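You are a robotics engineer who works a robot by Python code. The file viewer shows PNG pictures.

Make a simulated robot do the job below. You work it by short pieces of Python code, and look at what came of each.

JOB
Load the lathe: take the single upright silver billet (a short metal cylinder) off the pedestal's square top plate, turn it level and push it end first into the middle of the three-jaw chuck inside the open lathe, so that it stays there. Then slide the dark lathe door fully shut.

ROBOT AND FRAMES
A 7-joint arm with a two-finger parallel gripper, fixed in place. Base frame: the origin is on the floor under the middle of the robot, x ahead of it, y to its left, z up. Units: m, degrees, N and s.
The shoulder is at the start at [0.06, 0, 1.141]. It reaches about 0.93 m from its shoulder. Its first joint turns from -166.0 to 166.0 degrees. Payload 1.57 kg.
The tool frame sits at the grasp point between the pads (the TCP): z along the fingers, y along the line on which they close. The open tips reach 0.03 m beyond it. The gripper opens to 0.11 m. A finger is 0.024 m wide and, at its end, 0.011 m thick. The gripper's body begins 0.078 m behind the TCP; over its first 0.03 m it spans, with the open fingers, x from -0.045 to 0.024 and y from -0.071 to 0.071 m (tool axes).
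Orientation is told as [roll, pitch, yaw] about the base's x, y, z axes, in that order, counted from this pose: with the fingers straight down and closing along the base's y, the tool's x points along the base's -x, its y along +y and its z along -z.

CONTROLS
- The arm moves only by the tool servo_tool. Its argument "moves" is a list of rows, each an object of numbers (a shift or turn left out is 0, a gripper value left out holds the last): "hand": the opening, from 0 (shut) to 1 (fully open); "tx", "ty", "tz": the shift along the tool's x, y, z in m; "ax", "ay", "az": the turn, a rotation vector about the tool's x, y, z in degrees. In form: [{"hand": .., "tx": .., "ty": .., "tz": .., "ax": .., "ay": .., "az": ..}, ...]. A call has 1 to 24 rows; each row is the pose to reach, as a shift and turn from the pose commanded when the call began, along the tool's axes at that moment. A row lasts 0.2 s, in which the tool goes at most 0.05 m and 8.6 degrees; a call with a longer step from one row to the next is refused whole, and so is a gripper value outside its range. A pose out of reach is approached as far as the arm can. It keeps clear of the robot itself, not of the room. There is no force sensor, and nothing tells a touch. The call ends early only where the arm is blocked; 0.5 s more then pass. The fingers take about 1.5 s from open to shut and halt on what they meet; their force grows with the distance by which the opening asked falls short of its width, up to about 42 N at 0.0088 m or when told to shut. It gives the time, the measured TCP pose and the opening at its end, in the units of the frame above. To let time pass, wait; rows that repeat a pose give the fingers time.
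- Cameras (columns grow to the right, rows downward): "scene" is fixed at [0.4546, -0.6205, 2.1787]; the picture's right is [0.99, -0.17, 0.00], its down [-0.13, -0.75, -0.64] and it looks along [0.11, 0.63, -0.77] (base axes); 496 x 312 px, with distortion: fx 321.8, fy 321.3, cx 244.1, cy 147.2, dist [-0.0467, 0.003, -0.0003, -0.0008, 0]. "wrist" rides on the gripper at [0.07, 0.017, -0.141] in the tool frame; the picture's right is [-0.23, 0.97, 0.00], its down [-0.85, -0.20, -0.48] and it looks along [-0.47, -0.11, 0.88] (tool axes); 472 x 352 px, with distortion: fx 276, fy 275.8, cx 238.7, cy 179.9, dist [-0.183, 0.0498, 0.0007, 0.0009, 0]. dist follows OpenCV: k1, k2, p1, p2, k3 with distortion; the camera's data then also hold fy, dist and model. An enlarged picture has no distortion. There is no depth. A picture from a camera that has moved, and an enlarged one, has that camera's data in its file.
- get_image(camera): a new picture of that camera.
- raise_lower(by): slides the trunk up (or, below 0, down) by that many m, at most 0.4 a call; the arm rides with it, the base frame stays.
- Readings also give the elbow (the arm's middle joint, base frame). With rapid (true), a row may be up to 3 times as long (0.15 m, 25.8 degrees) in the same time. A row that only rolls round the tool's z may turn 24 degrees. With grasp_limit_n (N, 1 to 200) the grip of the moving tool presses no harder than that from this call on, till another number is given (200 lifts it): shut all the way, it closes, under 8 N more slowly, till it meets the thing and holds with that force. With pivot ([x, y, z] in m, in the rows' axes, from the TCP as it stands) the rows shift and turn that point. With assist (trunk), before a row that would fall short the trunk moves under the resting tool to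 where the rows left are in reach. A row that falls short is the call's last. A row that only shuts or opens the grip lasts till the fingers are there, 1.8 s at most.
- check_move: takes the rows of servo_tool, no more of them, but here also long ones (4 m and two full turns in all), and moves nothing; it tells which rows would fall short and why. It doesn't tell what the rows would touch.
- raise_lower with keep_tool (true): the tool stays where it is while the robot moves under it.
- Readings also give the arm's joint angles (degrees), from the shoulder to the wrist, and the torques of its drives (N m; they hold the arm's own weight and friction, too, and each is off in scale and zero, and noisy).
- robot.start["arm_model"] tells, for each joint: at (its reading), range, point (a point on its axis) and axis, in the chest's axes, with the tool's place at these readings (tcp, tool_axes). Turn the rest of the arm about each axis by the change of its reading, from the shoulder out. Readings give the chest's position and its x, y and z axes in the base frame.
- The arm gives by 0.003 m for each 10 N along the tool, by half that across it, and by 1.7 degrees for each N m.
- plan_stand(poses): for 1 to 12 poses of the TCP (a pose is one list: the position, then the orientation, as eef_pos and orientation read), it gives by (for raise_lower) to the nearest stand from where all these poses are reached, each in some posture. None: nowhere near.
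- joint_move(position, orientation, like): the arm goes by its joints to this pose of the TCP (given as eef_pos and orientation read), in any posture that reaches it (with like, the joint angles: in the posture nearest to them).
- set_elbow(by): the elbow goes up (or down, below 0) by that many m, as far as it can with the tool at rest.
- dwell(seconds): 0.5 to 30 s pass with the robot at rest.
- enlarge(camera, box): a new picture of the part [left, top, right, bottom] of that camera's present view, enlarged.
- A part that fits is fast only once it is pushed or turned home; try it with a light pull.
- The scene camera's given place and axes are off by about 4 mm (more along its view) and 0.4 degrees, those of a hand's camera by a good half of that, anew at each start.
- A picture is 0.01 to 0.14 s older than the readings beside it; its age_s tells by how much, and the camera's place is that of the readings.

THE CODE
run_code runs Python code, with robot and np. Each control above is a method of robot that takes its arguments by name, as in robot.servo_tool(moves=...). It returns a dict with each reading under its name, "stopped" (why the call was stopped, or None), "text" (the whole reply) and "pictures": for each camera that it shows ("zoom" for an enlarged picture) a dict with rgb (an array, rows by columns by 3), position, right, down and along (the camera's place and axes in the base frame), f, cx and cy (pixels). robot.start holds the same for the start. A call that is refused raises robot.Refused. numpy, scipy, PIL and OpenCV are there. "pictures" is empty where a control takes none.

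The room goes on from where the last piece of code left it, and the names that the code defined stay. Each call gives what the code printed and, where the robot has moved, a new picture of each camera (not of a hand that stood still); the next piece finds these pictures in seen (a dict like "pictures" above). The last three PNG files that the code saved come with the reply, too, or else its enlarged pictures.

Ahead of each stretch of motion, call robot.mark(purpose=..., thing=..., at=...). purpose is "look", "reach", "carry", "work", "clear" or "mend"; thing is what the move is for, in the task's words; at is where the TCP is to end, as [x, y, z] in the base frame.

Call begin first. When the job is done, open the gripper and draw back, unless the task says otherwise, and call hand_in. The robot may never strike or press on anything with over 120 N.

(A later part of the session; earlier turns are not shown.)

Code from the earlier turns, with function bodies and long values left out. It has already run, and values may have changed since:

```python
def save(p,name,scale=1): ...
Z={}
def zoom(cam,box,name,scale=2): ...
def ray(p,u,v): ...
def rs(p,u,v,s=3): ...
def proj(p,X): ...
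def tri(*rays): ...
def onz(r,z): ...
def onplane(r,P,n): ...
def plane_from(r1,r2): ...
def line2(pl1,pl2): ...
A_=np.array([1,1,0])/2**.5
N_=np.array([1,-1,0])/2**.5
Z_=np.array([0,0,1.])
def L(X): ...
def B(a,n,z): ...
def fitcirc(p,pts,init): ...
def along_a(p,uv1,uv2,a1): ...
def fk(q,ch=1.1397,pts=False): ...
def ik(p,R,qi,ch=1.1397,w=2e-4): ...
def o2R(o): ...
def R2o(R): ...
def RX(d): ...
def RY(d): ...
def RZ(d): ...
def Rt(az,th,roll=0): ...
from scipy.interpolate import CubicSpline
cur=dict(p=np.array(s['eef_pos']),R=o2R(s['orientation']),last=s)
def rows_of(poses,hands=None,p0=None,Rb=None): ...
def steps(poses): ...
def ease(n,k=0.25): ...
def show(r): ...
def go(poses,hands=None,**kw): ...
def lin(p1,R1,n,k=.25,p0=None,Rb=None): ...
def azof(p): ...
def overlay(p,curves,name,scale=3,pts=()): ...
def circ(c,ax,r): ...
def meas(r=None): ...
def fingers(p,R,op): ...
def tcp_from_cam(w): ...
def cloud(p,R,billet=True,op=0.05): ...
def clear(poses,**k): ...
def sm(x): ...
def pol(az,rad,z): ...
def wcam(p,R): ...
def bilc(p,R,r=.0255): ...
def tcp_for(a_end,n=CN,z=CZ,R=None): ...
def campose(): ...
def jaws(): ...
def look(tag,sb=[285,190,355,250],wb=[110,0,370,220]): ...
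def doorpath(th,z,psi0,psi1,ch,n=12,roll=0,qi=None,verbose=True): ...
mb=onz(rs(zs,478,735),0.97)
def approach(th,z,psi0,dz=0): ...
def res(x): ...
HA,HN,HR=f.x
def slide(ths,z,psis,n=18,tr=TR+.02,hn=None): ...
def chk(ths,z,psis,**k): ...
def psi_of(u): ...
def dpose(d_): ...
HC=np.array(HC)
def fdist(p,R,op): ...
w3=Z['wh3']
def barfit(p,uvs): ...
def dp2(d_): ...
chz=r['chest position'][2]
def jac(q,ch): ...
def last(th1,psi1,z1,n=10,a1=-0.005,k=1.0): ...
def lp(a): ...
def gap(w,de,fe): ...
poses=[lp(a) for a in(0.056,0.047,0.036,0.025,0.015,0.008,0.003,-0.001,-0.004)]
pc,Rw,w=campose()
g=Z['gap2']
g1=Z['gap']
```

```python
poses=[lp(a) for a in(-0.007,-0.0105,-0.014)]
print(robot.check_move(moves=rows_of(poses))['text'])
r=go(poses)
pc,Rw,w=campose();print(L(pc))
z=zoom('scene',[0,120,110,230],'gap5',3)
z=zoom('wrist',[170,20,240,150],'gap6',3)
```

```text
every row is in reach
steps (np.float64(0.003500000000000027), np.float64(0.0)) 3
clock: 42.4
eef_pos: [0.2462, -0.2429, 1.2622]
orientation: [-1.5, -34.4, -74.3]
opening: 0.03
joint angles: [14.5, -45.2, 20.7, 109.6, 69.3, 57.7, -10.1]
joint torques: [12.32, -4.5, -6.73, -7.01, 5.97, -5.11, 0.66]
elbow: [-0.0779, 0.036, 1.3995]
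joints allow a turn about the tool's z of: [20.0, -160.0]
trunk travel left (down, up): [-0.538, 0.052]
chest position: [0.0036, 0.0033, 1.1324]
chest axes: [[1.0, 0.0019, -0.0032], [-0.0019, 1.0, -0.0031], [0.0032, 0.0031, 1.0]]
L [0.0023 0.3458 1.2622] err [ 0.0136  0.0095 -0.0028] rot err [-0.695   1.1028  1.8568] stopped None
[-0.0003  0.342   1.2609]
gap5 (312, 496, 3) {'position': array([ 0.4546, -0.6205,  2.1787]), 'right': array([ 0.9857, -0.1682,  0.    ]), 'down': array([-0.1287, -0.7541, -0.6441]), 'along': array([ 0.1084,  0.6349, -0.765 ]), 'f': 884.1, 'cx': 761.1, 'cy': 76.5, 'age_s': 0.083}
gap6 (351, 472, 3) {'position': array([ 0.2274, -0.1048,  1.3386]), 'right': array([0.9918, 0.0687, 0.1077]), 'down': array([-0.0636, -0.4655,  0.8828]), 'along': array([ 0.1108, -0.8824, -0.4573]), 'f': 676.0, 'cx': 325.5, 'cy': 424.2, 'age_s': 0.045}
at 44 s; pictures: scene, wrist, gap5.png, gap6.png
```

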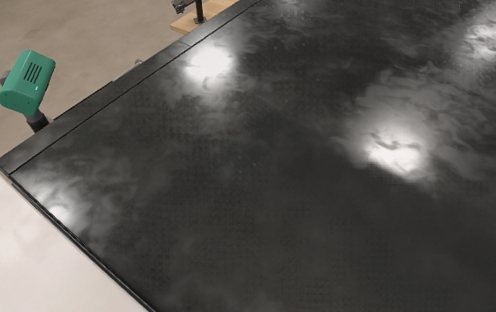

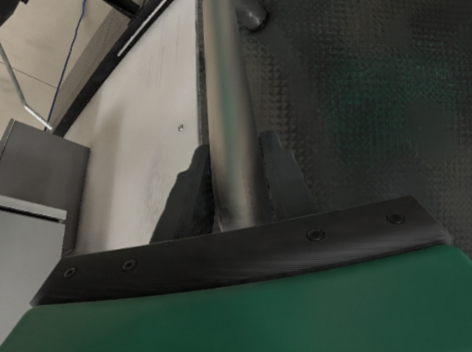

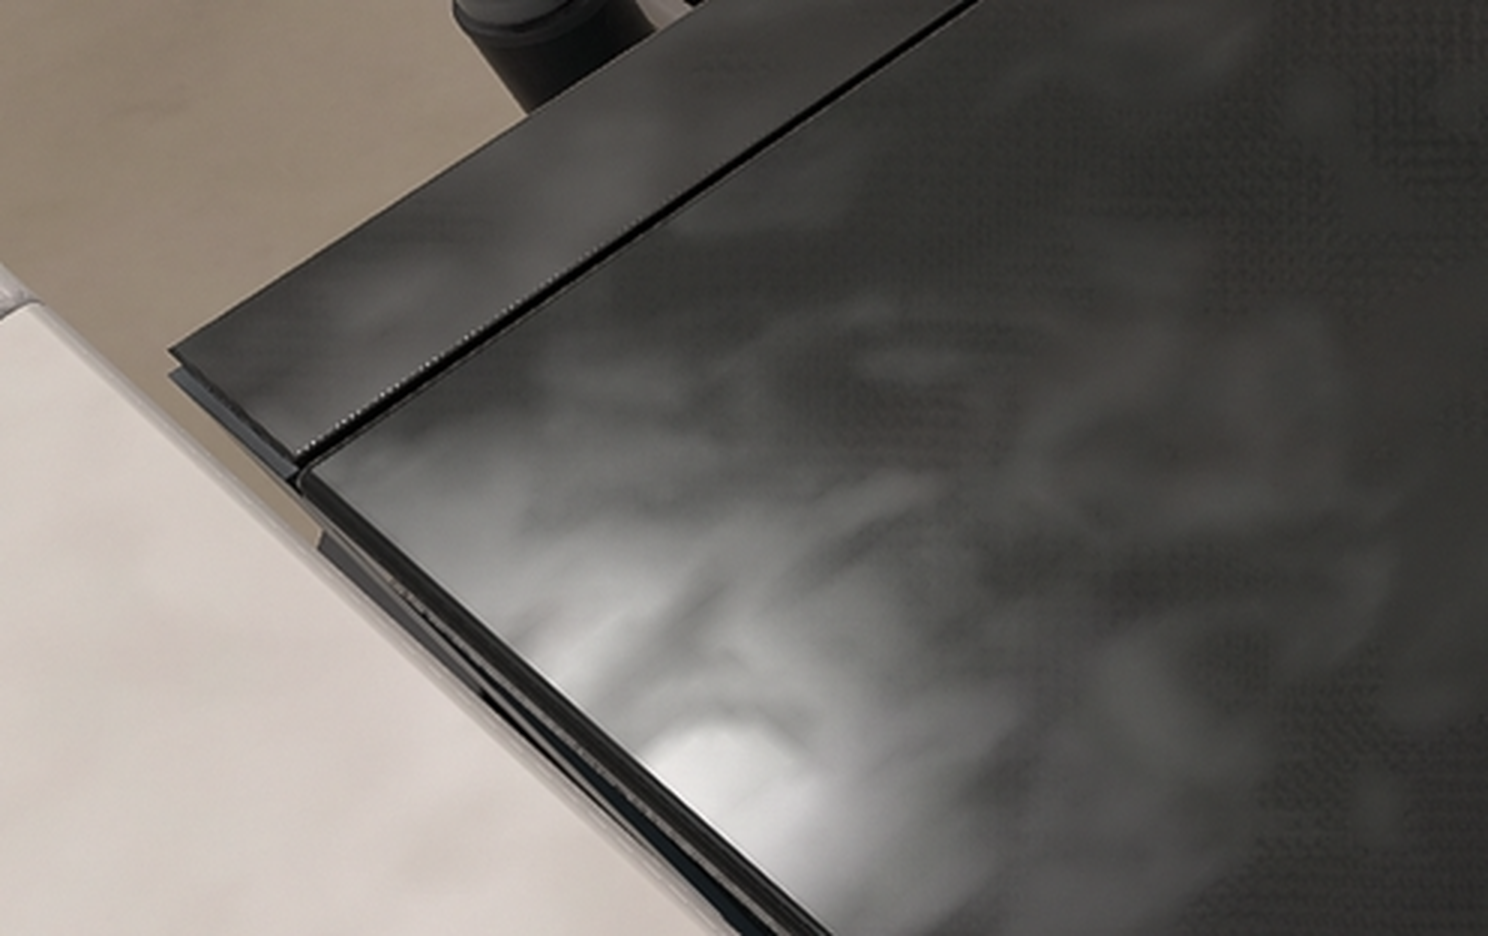

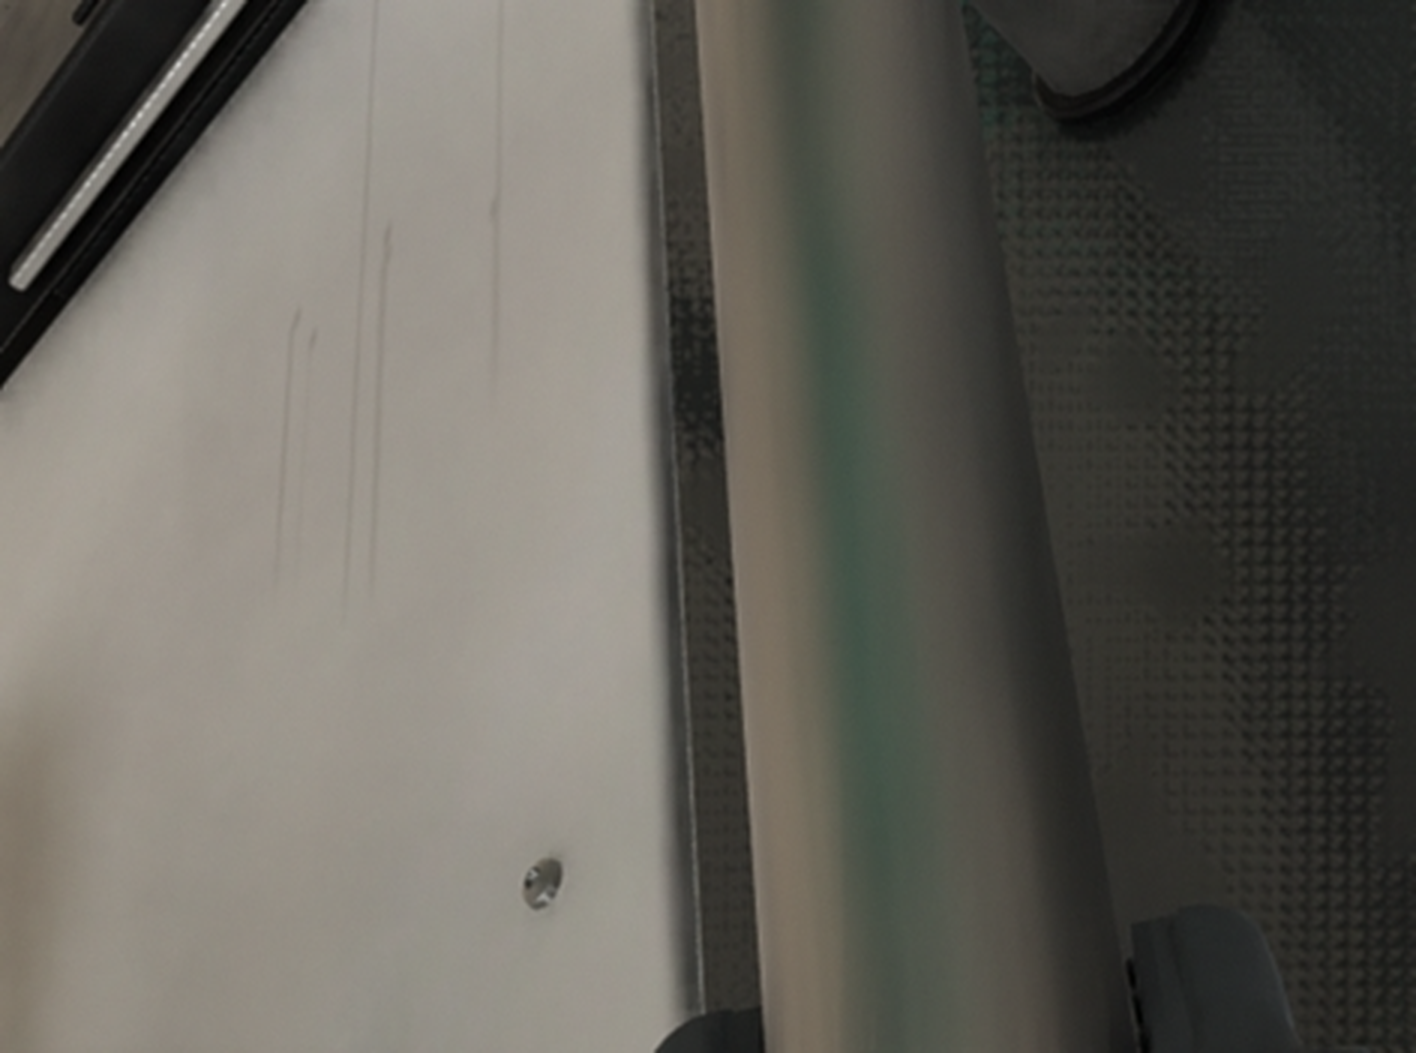

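```python
pa,Ra=lp(0.001);Ra=RZ(0.8)@Ra;pa=pa-Z_*.002
HC0=HC.copy();HC=HC0-A_*(HA-0.001)
def retreat(dist,up,dpsi,dth,n=8):
    out=[]
    pe=pa-Ra[:,2]*dist+Z_*up
    for u in ease(n,.35):
        out.append((pa+(pe-pa)*u,Rt(45-(121.2+dpsi*u),56+dth*u)))
    return out
for args in[(.13,0,0,0),(.13,0,0,10),(.13,0.03,0,10),(.15,0.02,-5,12)]:
    PP=retreat(*args);q=r['joint angles']
    for p,R in PP: q,e,er=ik(p,R,q,chz)
    _,_,P=fk(q,chz,True)
    print(args,robot.check_move(moves=rows_of([(pa,Ra)]+PP))['text'][:130]);print('  ',L(PP[-1][0]),q.round(0),P[2].round(3),P[3].round(3),np.linalg.norm(P[3][:2]-mb[:2]).round(3),[fdist(p,R,.075).min() for p,R in PP],'max n',max(L(cloud(p,R,billet=False,op=.11))[:,1].max() for p,R in PP))
```

```text
(0.13, 0, 0, 0) would fall short: row 5, 6, 7, 8, 9 (row 5: joint 5 at its end (1 is at the shoulder); short by 0.026 m and 0.0 degrees; the last 
   [0.0387 0.2808 1.3708] [ 10. -28. -13. 112.  84.  64. -25.] [-0.011  0.013  1.27 ] [-0.085  0.026  1.412] 0.112 [np.float64(0.0228), np.float64(0.0228), np.float64(0.0228), np.float64(0.0234), np.float64(0.0323), np.float64(0.047), np.float64(0.0576), np.float64(0.0613)] max n 0.3989553162172813
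(0.13, 0, 0, 10) would fall short: row 5, 6, 7, 8, 9 (row 5: joint 5 at its end (1 is at the shoulder); short by 0.024 m and 2.0 degrees; the last 
   [0.0387 0.2808 1.3708] [ 18. -24. -13. 108.  84.  74. -30.] [-0.001  0.02   1.274] [-0.063  0.04   1.421] 0.099 [np.float64(0.0228), np.float64(0.0227), np.float64(0.023), np.float64(0.0241), np.float64(0.0333), np.float64(0.0479), np.float64(0.0583), np.float64(0.0619)] max n 0.39886205865575525
(0.13, 0.03, 0, 10) would fall short: row 4, 5, 6, 7, 8, 9 (row 4: joint 5 at its end (1 is at the shoulder); short by 0.006 m and 0.0 degrees; the la
   [0.0387 0.2808 1.4008] [ 21. -23. -13. 104.  84.  75. -34.] [0.002 0.022 1.275] [-0.057  0.045  1.423] 0.095 [np.float64(0.0226), np.float64(0.0222), np.float64(0.0216), np.float64(0.0236), np.float64(0.0388), np.float64(0.0593), np.float64(0.073), np.float64(0.0777)] max n 0.39886205865575525
(0.15, 0.02, -5, 12) would fall short: row 4, 5, 6, 7, 8, 9 (row 4: joint 5 at its end (1 is at the shoulder); short by 0.006 m and 0.0 degrees; the la
   [0.0445 0.2713 1.4074] [ 22. -24. -13. 103.  84.  79. -40.] [0.001 0.024 1.274] [-0.059  0.049  1.421] 0.09 [np.float64(0.0227), np.float64(0.0225), np.float64(0.0231), np.float64(0.0292), np.float64(0.0491), np.float64(0.0727), np.float64(0.088), np.float64(0.0932)] max n 0.39838277951969786
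at 47 s; pictures: scene, wrist
```

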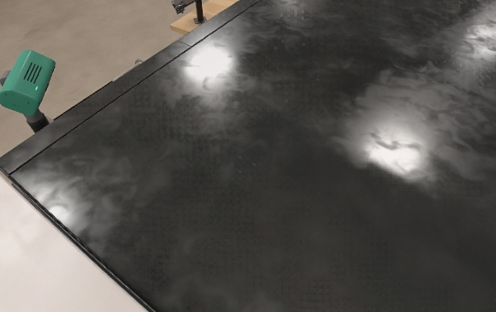

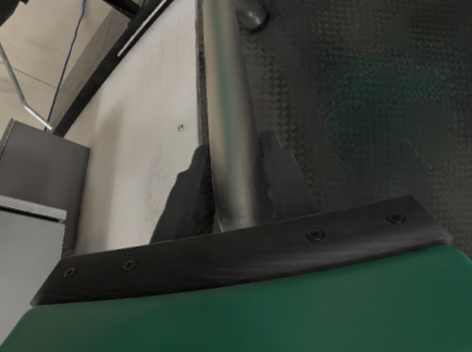

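```python
robot.mark(purpose='clear',thing='lathe door handle',at=B(.12,.28,1.39).round(4).tolist())
p_,R_=lp(-0.007)
r=go([(p_,R_),(pa-A_*.002,Ra),(pa,Ra),(pa,Ra)],hands=[None,None,0.32,0.72],grasp_limit_n=200)
z=zoom('scene',[0,120,110,230],'gap7',3)
def retreat2(K,psis,ths,n=11):
    K=np.array(K);dd=np.r_[0,np.cumsum(np.linalg.norm(np.diff(K,axis=0),axis=1))];dd/=dd[-1];cs=CubicSpline(dd,K,bc_type='natural')
    return [(cs(u),Rt(45-np.interp(u,dd,psis),np.interp(u,dd,ths))) for u in ease(n,.3)]
cands=[]
for K,psis,ths in[([pa,B(.018,.305,1.315),B(.07,.28,1.365),B(.14,.275,1.385)],[121.2,110,92,72],[56,62,66,66]),([pa,B(.02,.305,1.32),B(.08,.285,1.375),B(.16,.28,1.39)],[121.2,113,95,70],[56,60,62,62]),([pa,B(.02,.31,1.325),B(.07,.29,1.385),B(.15,.285,1.41)],[121.2,112,95,72],[56,62,66,66])]:
    PP=retreat2(K,psis,ths);q=r['joint angles'];cands.append(PP);qs=[]
    for p,R in PP: q,e,er=ik(p,R,q,chz);qs.append(q.round(0))
    print(steps(PP),robot.check_move(moves=rows_of(PP))['text'][:150]);print(np.array(qs)[[3,5,7,10]],[float(fdist(p,R,.079).min()) for p,R in PP],'max n',max(L(cloud(p,R,billet=False,op=.11))[:,1].max() for p,R in PP))
```

```text
steps (np.float64(0.006999999999999995), np.float64(0.800000000000001)) 4
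clock: 49.3
eef_pos: [0.2465, -0.2412, 1.2622]
orientation: [0.4, -34.1, -75.6]
opening: 0.0791
joint angles: [12.9, -45.7, 20.9, 109.7, 69.2, 58.0, -8.0]
joint torques: [0.49, -0.47, -5.84, -8.59, -0.29, -0.62, 0.18]
elbow: [-0.0781, 0.0316, 1.3968]
joints allow a turn about the tool's z of: [40.0, -160.0]
trunk travel left (down, up): [-0.538, 0.052]
chest position: [0.0002, -0.0, 1.132]
chest axes: [[1.0, 0.0002, 0.0], [-0.0002, 1.0, 0.0], [0.0, 0.0, 1.0]]
L [0.0037 0.3449 1.2622] err [ 0.0033  0.0006 -0.0008] rot err [-0.0162 -0.3458  0.824 ] stopped None
gap7 (312, 496, 3) {'position': array([ 0.4546, -0.6205,  2.1787]), 'right': array([ 0.9857, -0.1682,  0.    ]), 'down': array([-0.1287, -0.7541, -0.6441]), 'along': array([ 0.1084,  0.6349, -0.765 ]), 'f': 884.1, 'cx': 761.1, 'cy': 76.5, 'age_s': 0.107}
(np.float64(0.02851672509373272), np.float64(7.65877902894558)) would fall short: row 4, 5, 6, 7, 8, 9, 10, 11 (row 4: joint 5 at its end (1 is at the shoulder); short by 0.004 m and 1.0 degrees; another posture of
[[ 11. -27. -13. 115.  84.  68. -33.]
 [ 13. -27. -13. 109.  84.  76. -48.]
 [  5. -25. -13. 104.  84.  80. -55.]
 [ -2. -23. -13. 102.  84.  81. -58.]] [0.0241, 0.0228, 0.023, 0.0276, 0.0302, 0.0407, 0.052, 0.0687, 0.0857, 0.0975, 0.1015] max n 0.39782313579626016
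(np.float64(0.031344976558167224), np.float64(9.381021980325796)) would fall short: row 4, 5, 6, 7, 8, 9, 10, 11 (row 4: joint 5 at its end (1 is at the shoulder); short by 0.018 m and 2.0 degrees; another posture of
[[  9. -28. -13. 116.  84.  65. -29.]
 [  8. -27. -13. 108.  84.  72. -42.]
 [ -1. -25. -13. 103.  84.  75. -49.]
 [ -9. -23. -13. 100.  84.  76. -54.]] [0.0241, 0.0227, 0.0226, 0.0292, 0.0333, 0.0462, 0.0601, 0.0808, 0.1011, 0.113, 0.117] max n 0.3978335613210899
(np.float64(0.031387397952872466), np.float64(8.413763456864459)) would fall short: row 4, 5, 6, 7, 8, 9, 10, 11 (row 4: joint 5 at its end (1 is at the shoulder); short by 0.015 m and 2.0 degrees; another posture of
[[ 12. -25. -13. 113.  84.  68. -33.]
 [ 15. -24. -13. 105.  84.  77. -48.]
 [  7. -22. -13. 100.  84.  80. -56.]
 [ -1. -20. -13.  97.  84.  81. -59.]] [0.0243, 0.0235, 0.0242, 0.0261, 0.0319, 0.0464, 0.0608, 0.0801, 0.0993, 0.1114, 0.1153] max n 0.3982234279067918
at 49 s; pictures: scene, wrist, gap7.png
```

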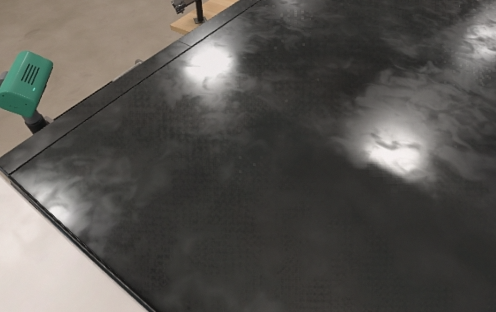

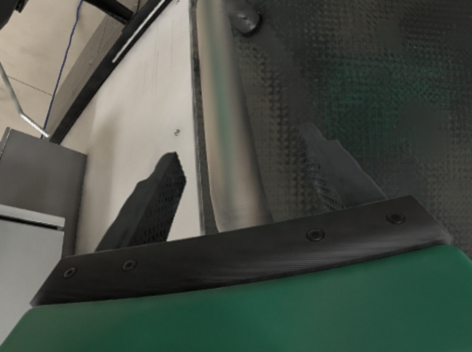

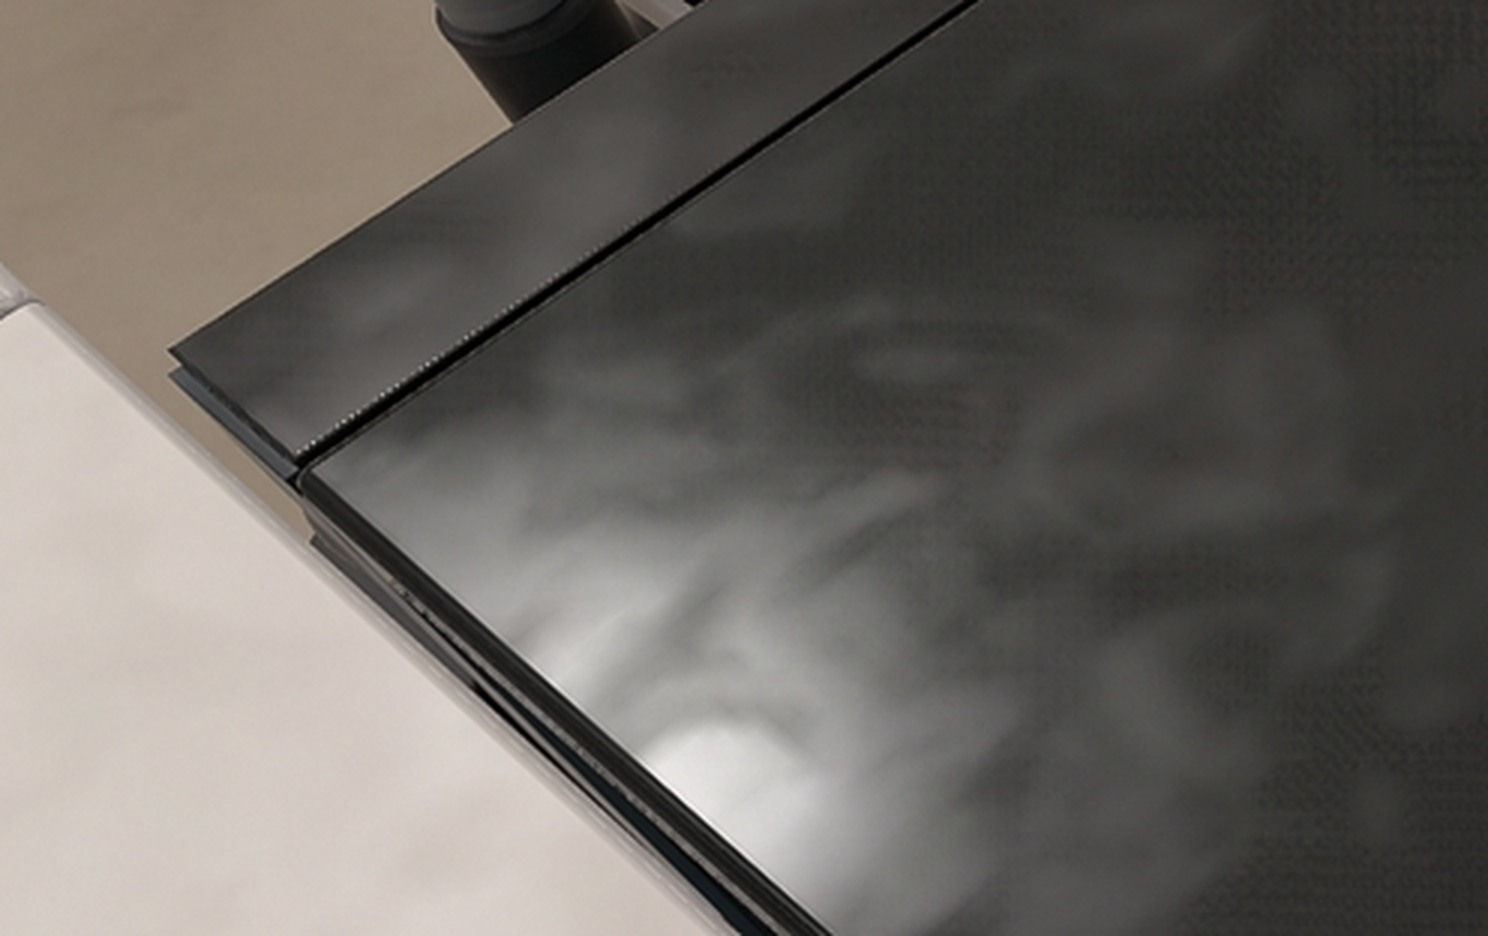

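```python
qs0,_,_=ik(cur['p'],cur['R'],r['joint angles'],1.132)
def jpath(Q,n=11):
    Q=np.array([qs0]+Q,float);cs=CubicSpline(np.linspace(0,1,len(Q)),Q,bc_type='natural');return [fk(cs(u),1.132) for u in ease(n,.3)],[cs(u) for u in ease(n,.3)]
cands=[]
for Q in([[12,-42,19,105,67,76,-8],[-3,-35,18,98,45,79,-4]],[[11,-42,19,104,68,75,-10],[-6,-36,18,99,50,78,-6]],[[10,-42,19,105,69,77,-10],[-10,-36,19,100,50,78,-6]]):
    PP,QQ=jpath(Q);cands.append(PP)
    print(steps(PP),robot.check_move(moves=rows_of(PP))['text'][:150])
    print([L(p).round(3).tolist() for p,R in PP[2::2]],R2o(PP[-1][1]),[float(fdist(p,R,.079).min()) for p,R in PP],'max n',[L(cloud(p,R,billet=False,op=.11))[:,1].max().round(3) for p,R in PP[::2]])
```

```text
(np.float64(0.039228669230271414), np.float64(9.127702067889585)) every row is in reach
[[0.018, 0.326, 1.257], [0.055, 0.311, 1.257], [0.114, 0.315, 1.266], [0.185, 0.316, 1.277], [0.212, 0.313, 1.281]] [  5.4012 -17.6952 -39.461 ] [0.0255, 0.0238, 0.0197, 0.0142, 0.0172, 0.0264, 0.0485, 0.0715, 0.1014, 0.1223, 0.1296] max n [np.float64(0.399), np.float64(0.383), np.float64(0.363), np.float64(0.353), np.float64(0.338), np.float64(0.342)]
(np.float64(0.038244554706710836), np.float64(8.55635131898838)) every row is in reach
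[[0.019, 0.328, 1.261], [0.057, 0.315, 1.264], [0.116, 0.315, 1.271], [0.185, 0.311, 1.277], [0.211, 0.305, 1.279]] [  5.2878 -18.3298 -39.586 ] [0.0253, 0.0228, 0.0174, 0.009, 0.0122, 0.0236, 0.0495, 0.0755, 0.1038, 0.1235, 0.1304] max n [np.float64(0.399), np.float64(0.385), np.float64(0.366), np.float64(0.353), np.float64(0.333), np.float64(0.334)]
(np.float64(0.0406312575529086), np.float64(9.599666489220624)) every row is in reach
[[0.021, 0.324, 1.257], [0.062, 0.306, 1.255], [0.125, 0.304, 1.26], [0.199, 0.298, 1.264], [0.227, 0.292, 1.266]] [  3.7951 -16.9246 -35.1336] [0.0254, 0.0234, 0.0185, 0.0157, 0.0244, 0.0369, 0.0562, 0.0843, 0.1176, 0.1405, 0.1484] max n [np.float64(0.399), np.float64(0.38), np.float64(0.355), np.float64(0.34), np.float64(0.325), np.float64(0.326)]
at 49 s; pictures: scene, wrist
```

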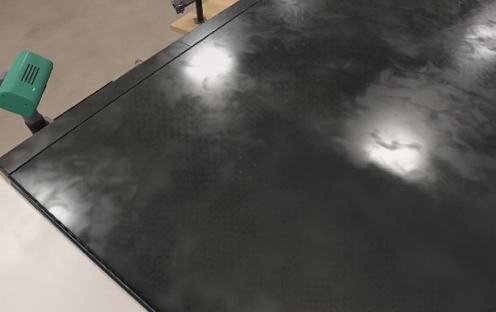

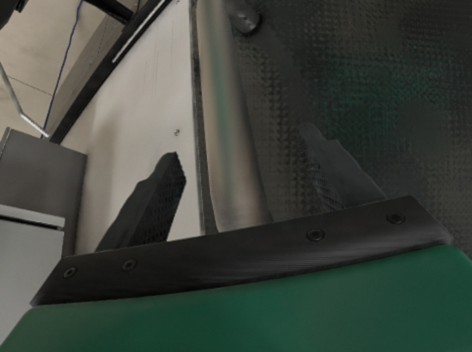

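```python
print('window corner',[L(onplane(rs(w3,*uv),B(0,.421,0),N_))-np.array([.353,0,0]) for uv in[(1283,845),(1310,793),(1410,790)]])
cands=[]
for Q in([[14,-44,19,106,67,77,-8],[4,-39,17,100,54,73,-8],[-10,-35,14,98,35,58,-4]],[[14,-43,18,105,68,77,-8],[2,-37,14,99,54,72,-8],[-12,-33,11,97,34,58,-4]]):
    PP,QQ=jpath(Q,15);cands.append(PP)
    hands=[.85,1]+[1]*13
    print(steps(PP),robot.check_move(moves=rows_of(PP))['text'][:150])
    print([L(p).round(3).tolist() for p,R in PP[2::3]],R2o(PP[-1][1]),[float(fdist(p,R,.095).min()) for p,R in PP],'max n',[float(L(cloud(p,R,billet=False,op=.11))[:,1].max().round(3)) for p,R in PP[::2]])
    wc=wcam(*PP[-1]);X=B(.48,.70,1.07);o=wc['position'];print(proj(wc,X),L(onplane((o,X-o),B(0,.43,0),N_)))
```

```text
window corner [array([0.1842, 0.421 , 1.2476]), array([0.2008, 0.421 , 1.2323]), array([0.2388, 0.421 , 1.2328])]
(np.float64(0.041984466005484646), np.float64(9.09691822432055)) every row is in reach
[[0.015, 0.326, 1.256], [0.062, 0.303, 1.261], [0.134, 0.336, 1.297], [0.238, 0.36, 1.341], [0.283, 0.355, 1.359]] [  6.4103 -42.8379 -25.7269] [0.0262, 0.0272, 0.0299, 0.0273, 0.0281, 0.0286, 0.0256, 0.0309, 0.0566, 0.0896, 0.1269, 0.1524, 0.1727, 0.1858, 0.1904] max n [0.399, 0.383, 0.358, 0.355, 0.368, 0.394, 0.408, 0.409]
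[[255.0006 109.143 ]] [0.3437 0.43   1.2623]
(np.float64(0.04355541786619658), np.float64(9.368715562396204)) every row is in reach
[[0.014, 0.326, 1.258], [0.063, 0.306, 1.269], [0.146, 0.341, 1.315], [0.255, 0.355, 1.362], [0.3, 0.347, 1.379]] [  7.7534 -44.6036 -23.6851] [0.0263, 0.0277, 0.0308, 0.0281, 0.0275, 0.0265, 0.0236, 0.0372, 0.0687, 0.1063, 0.1457, 0.1719, 0.1926, 0.2058, 0.2103] max n [0.399, 0.384, 0.361, 0.359, 0.371, 0.396, 0.405, 0.404]
[[232.6471 101.1316]] [0.3502 0.43   1.2684]
at 49 s; pictures: scene, wrist
```

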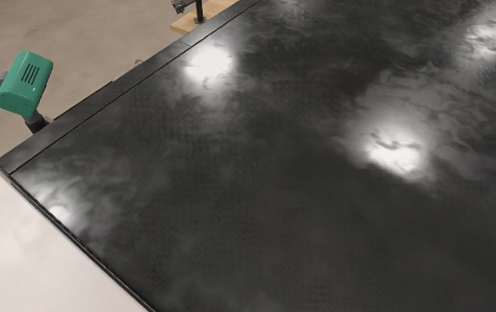

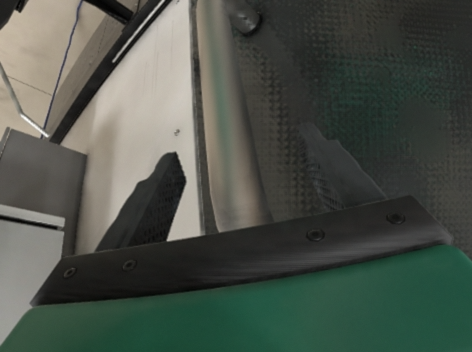

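```python
qe,e,er=ik(B(.25,.27,1.38),Rt(45-58,56),[-15,-35,14,98,35,62,-4],1.132);print(qe,e)
q2=(np.array([14,-44,19,106,67,77,-8])+qe)/2+np.array([2,0,0,0,2,6,0])
PP,QQ=jpath([[14,-44,19,106,67,77,-8],q2,qe],17)
print(steps(PP),robot.check_move(moves=rows_of(PP))['text'][:150])
print([L(p).round(3).tolist() for p,R in PP[1::3]],R2o(PP[-1][1]),[float(fdist(p,R,.095).min()) for p,R in PP],'max n',[float(L(cloud(p,R,billet=False,op=.11))[:,1].max().round(3)) for p,R in PP[::2]])
wc=wcam(*PP[-1]);X=B(.48,.70,1.07);o=wc['position'];print(proj(wc,X),L(onplane((o,X-o),B(0,.43,0),N_)))
```

```text
[-31.2211 -26.2154   0.1774  92.9715  83.5671  66.8886 -44.12  ] 2.4256457951717386e-05
(np.float64(0.030531939543571633), np.float64(8.756036988713515)) every row is in reach
[[0.005, 0.338, 1.26], [0.031, 0.315, 1.252], [0.089, 0.296, 1.275], [0.166, 0.288, 1.321], [0.229, 0.277, 1.365], [0.25, 0.27, 1.38]] [  0.004  -34.0024 -13.0007] [0.0259, 0.026, 0.0266, 0.027, 0.0243, 0.0262, 0.0321, 0.0395, 0.0524, 0.0732, 0.0989, 0.1271, 0.1503, 0.169, 0.1831, 0.1918, 0.1947] max n [0.4, 0.39, 0.37, 0.349, 0.329, 0.315, 0.327, 0.329, 0.329]
[[245.8957 159.6073]] [0.3398 0.43   1.2586]
at 49 s; pictures: scene, wrist
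```

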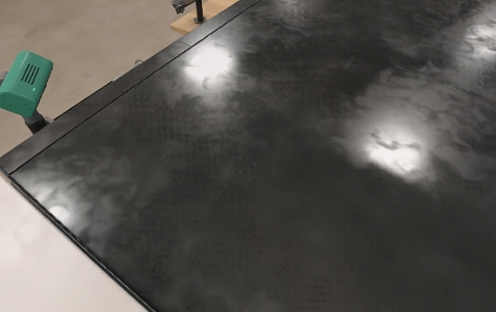

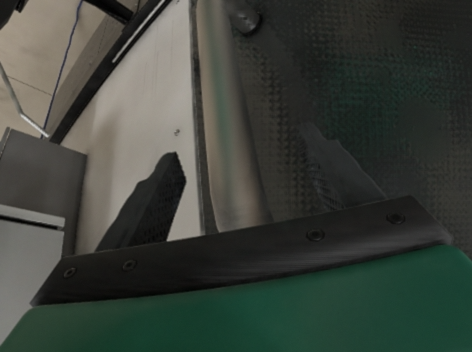

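```python
qe,e,er=ik(B(.25,.275,1.38),Rt(45-53,55),[-10,-38,14,100,20,62,-4],1.132);print(qe,e)
q2=(np.array([14,-44,19,106,67,77,-8])+qe)/2+np.array([1,0,0,0,4,6,0])
PP,QQ=jpath([[14,-44,19,106,67,77,-8],q2,qe],21)
t=robot.check_move(moves=rows_of(PP))['text'];st=steps(PP);fd=[float(fdist(p,R,.09).min()) for p,R in PP];mn=[float(L(cloud(p,R,billet=False,op=.11))[:,1].max().round(3)) for p,R in PP]
print(st,t,fd,mn)
if t.startswith('every') and st[1]<8.5 and min(fd)>.018 and max(mn)<.402:
    robot.mark(purpose='clear',thing='lathe door handle',at=PP[-1][0].round(4).tolist())
    r=go(PP,hands=[.8,.9]+[1]*19)
    z=zoom('scene',[0,120,110,230],'gap8',3)
    w=robot.get_image(camera='wrist')['pictures']['wrist'];uv=proj(w,B(.48,.70,1.07))[0];print(uv)
    z=zoom('wrist',[int(uv[0]-60),int(uv[1]-45),int(uv[0]+60),int(uv[1]+45)],'win',3)
```

```text
[-24.8831 -30.2528  -0.0929  97.7629  67.297   70.272  -38.1372] 3.096240132021786e-05
(np.float64(0.024160786299715777), np.float64(7.803269326390749)) every row is in reach [0.0259, 0.026, 0.0262, 0.0271, 0.0244, 0.0218, 0.0229, 0.0277, 0.0355, 0.0426, 0.0537, 0.0691, 0.0876, 0.1085, 0.1309, 0.1489, 0.165, 0.1786, 0.1888, 0.195, 0.1972] [0.4, 0.398, 0.394, 0.389, 0.381, 0.373, 0.363, 0.354, 0.345, 0.336, 0.326, 0.315, 0.309, 0.317, 0.324, 0.33, 0.334, 0.336, 0.337, 0.337, 0.338]
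steps (np.float64(0.024160786299715777), np.float64(7.803269326390749)) 21
clock: 53.8
eef_pos: [0.3717, -0.0163, 1.3784]
orientation: [0.2, -35.1, -7.6]
opening: 0.1098
joint angles: [-24.6, -30.7, 0.2, 98.0, 65.8, 70.5, -37.3]
joint torques: [1.13, -1.47, -4.2, -8.04, -0.62, -0.41, 0.16]
elbow: [-0.0581, -0.0561, 1.4179]
joints allow a turn about the tool's z of: [220.0, -130.0]
trunk travel left (down, up): [-0.538, 0.052]
chest position: [0.0001, -0.0, 1.132]
chest axes: [[1.0, 0.0, 0.0001], [0.0, 1.0, 0.0], [-0.0001, 0.0, 1.0]]
L [0.2513 0.2744 1.3784] err [ 0.0005  0.0014 -0.0016] rot err [ 0.1439 -0.1182  0.5119] stopped None
gap8 (312, 496, 3) {'position': array([ 0.4546, -0.6205,  2.1787]), 'right': array([ 0.9857, -0.1682,  0.    ]), 'down': array([-0.1287, -0.7541, -0.6441]), 'along': array([ 0.1084,  0.6349, -0.765 ]), 'f': 884.1, 'cx': 761.1, 'cy': 76.5, 'age_s': 0.083}
[227.8778 158.2071]
win (351, 472, 3) {'position': array([0.2372, 0.0191, 1.4534]), 'right': array([0.3127, 0.9405, 0.1332]), 'down': array([ 0.3953, -0.2563,  0.8821]), 'along': array([ 0.8638, -0.2232, -0.4519]), 'f': 1050.9, 'cx': 282.5, 'cy': 261.4, 'age_s': 0.044}
at 54 s; pictures: scene, wrist, gap8.png, win.png
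```

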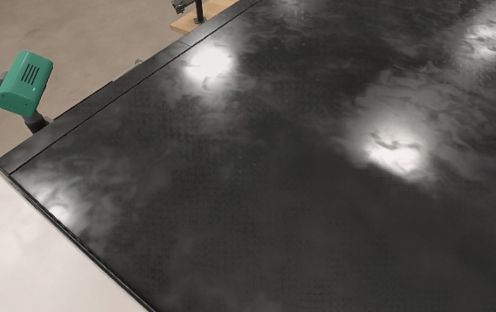

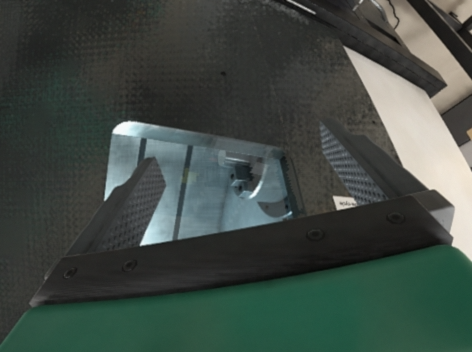

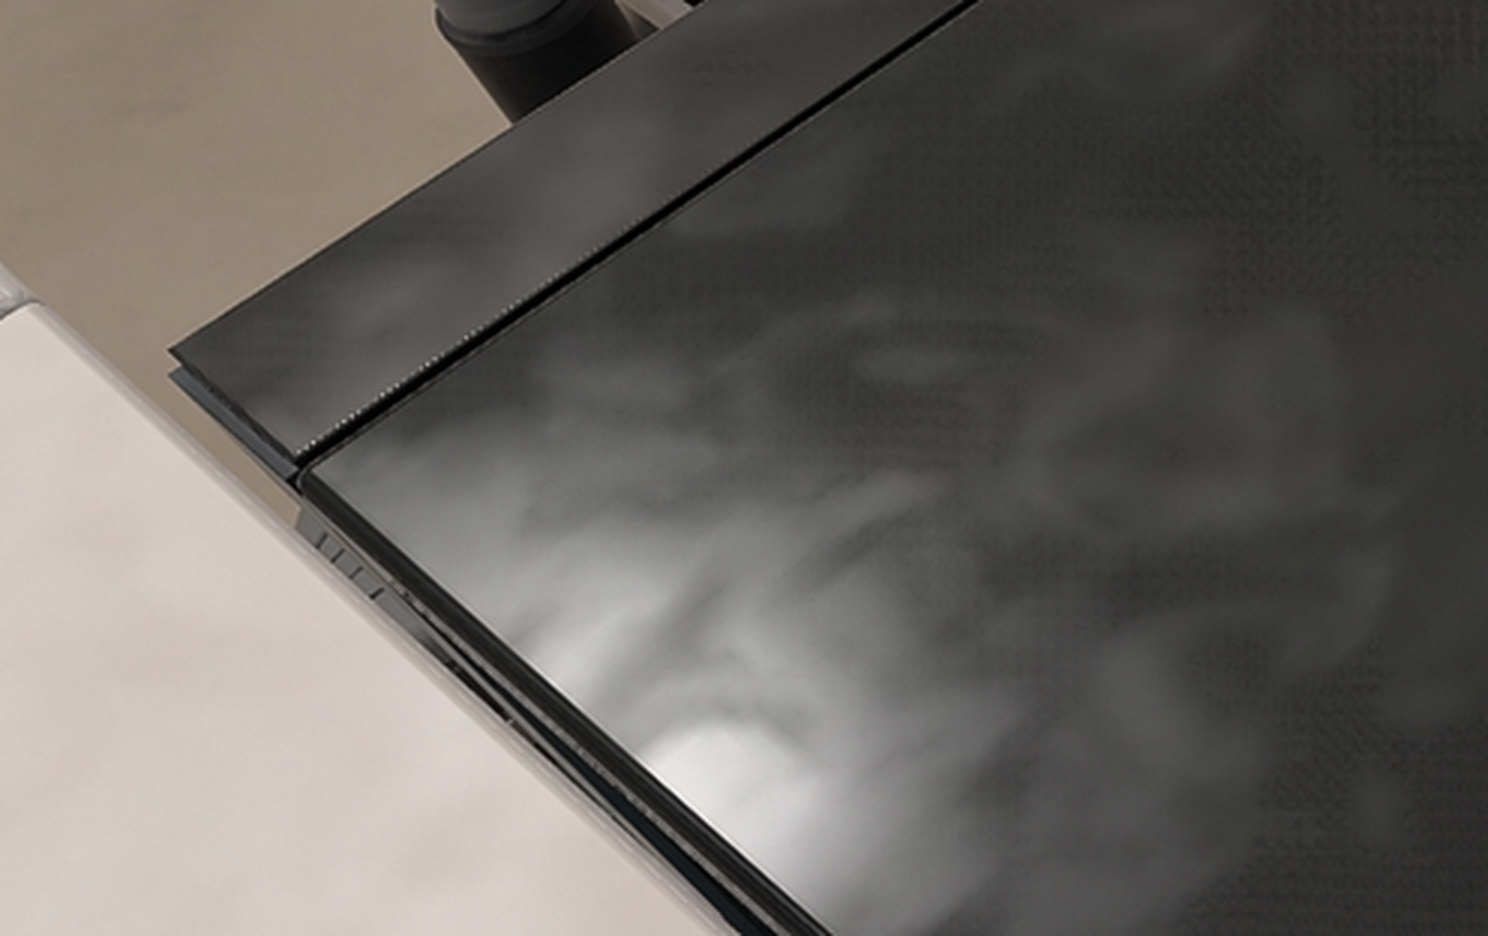

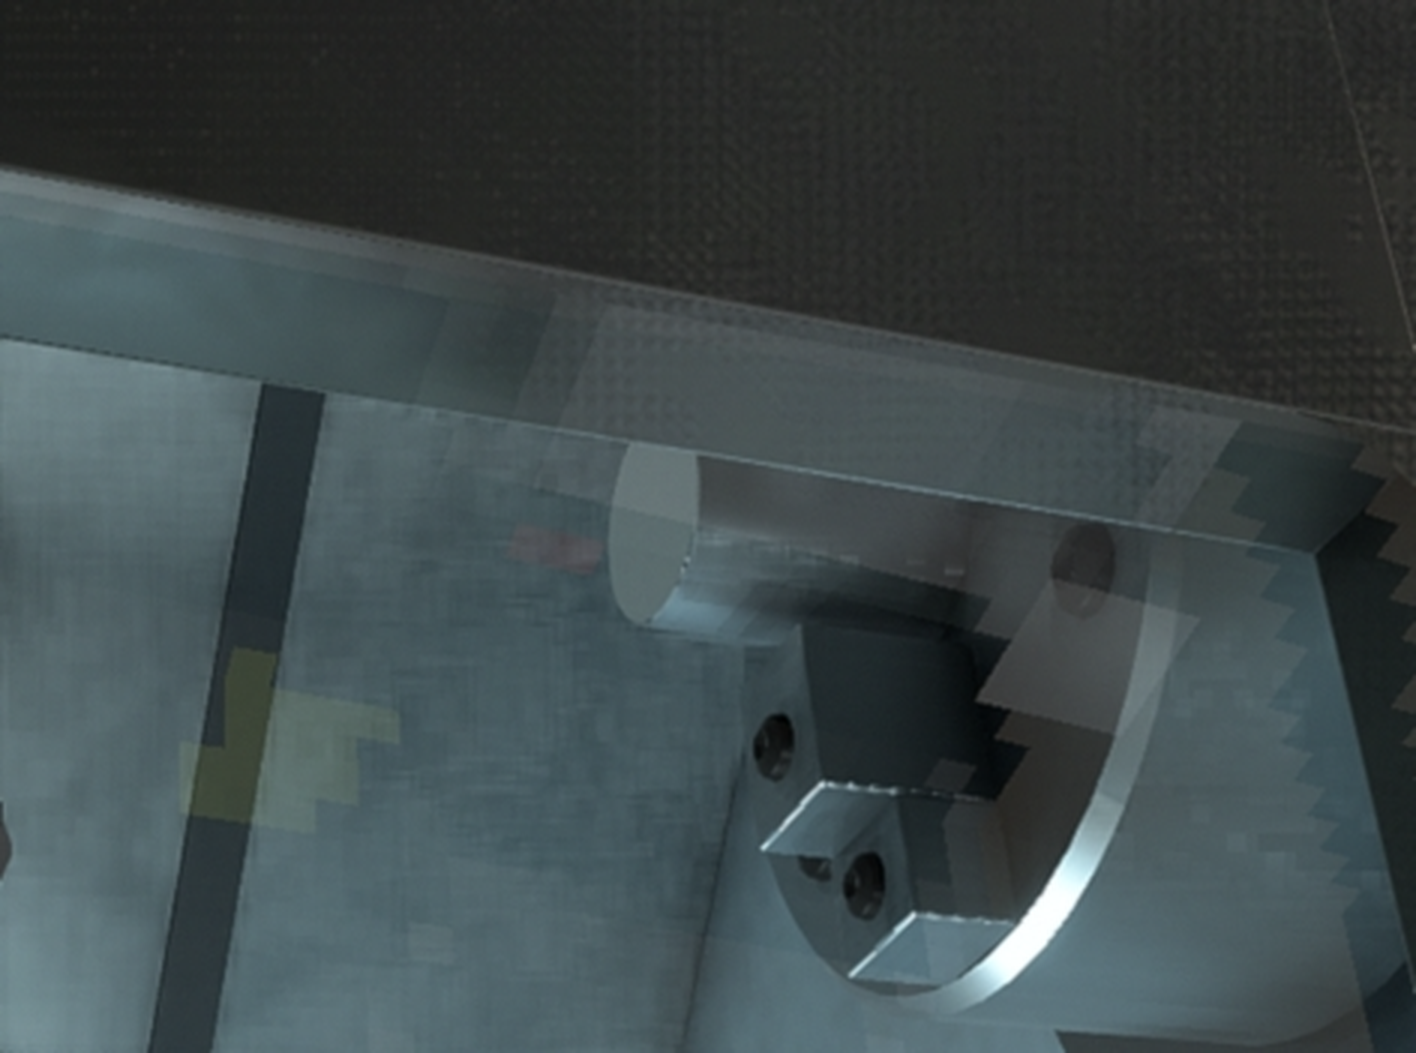

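Request:
hand_in()

```text
Handed in.
```

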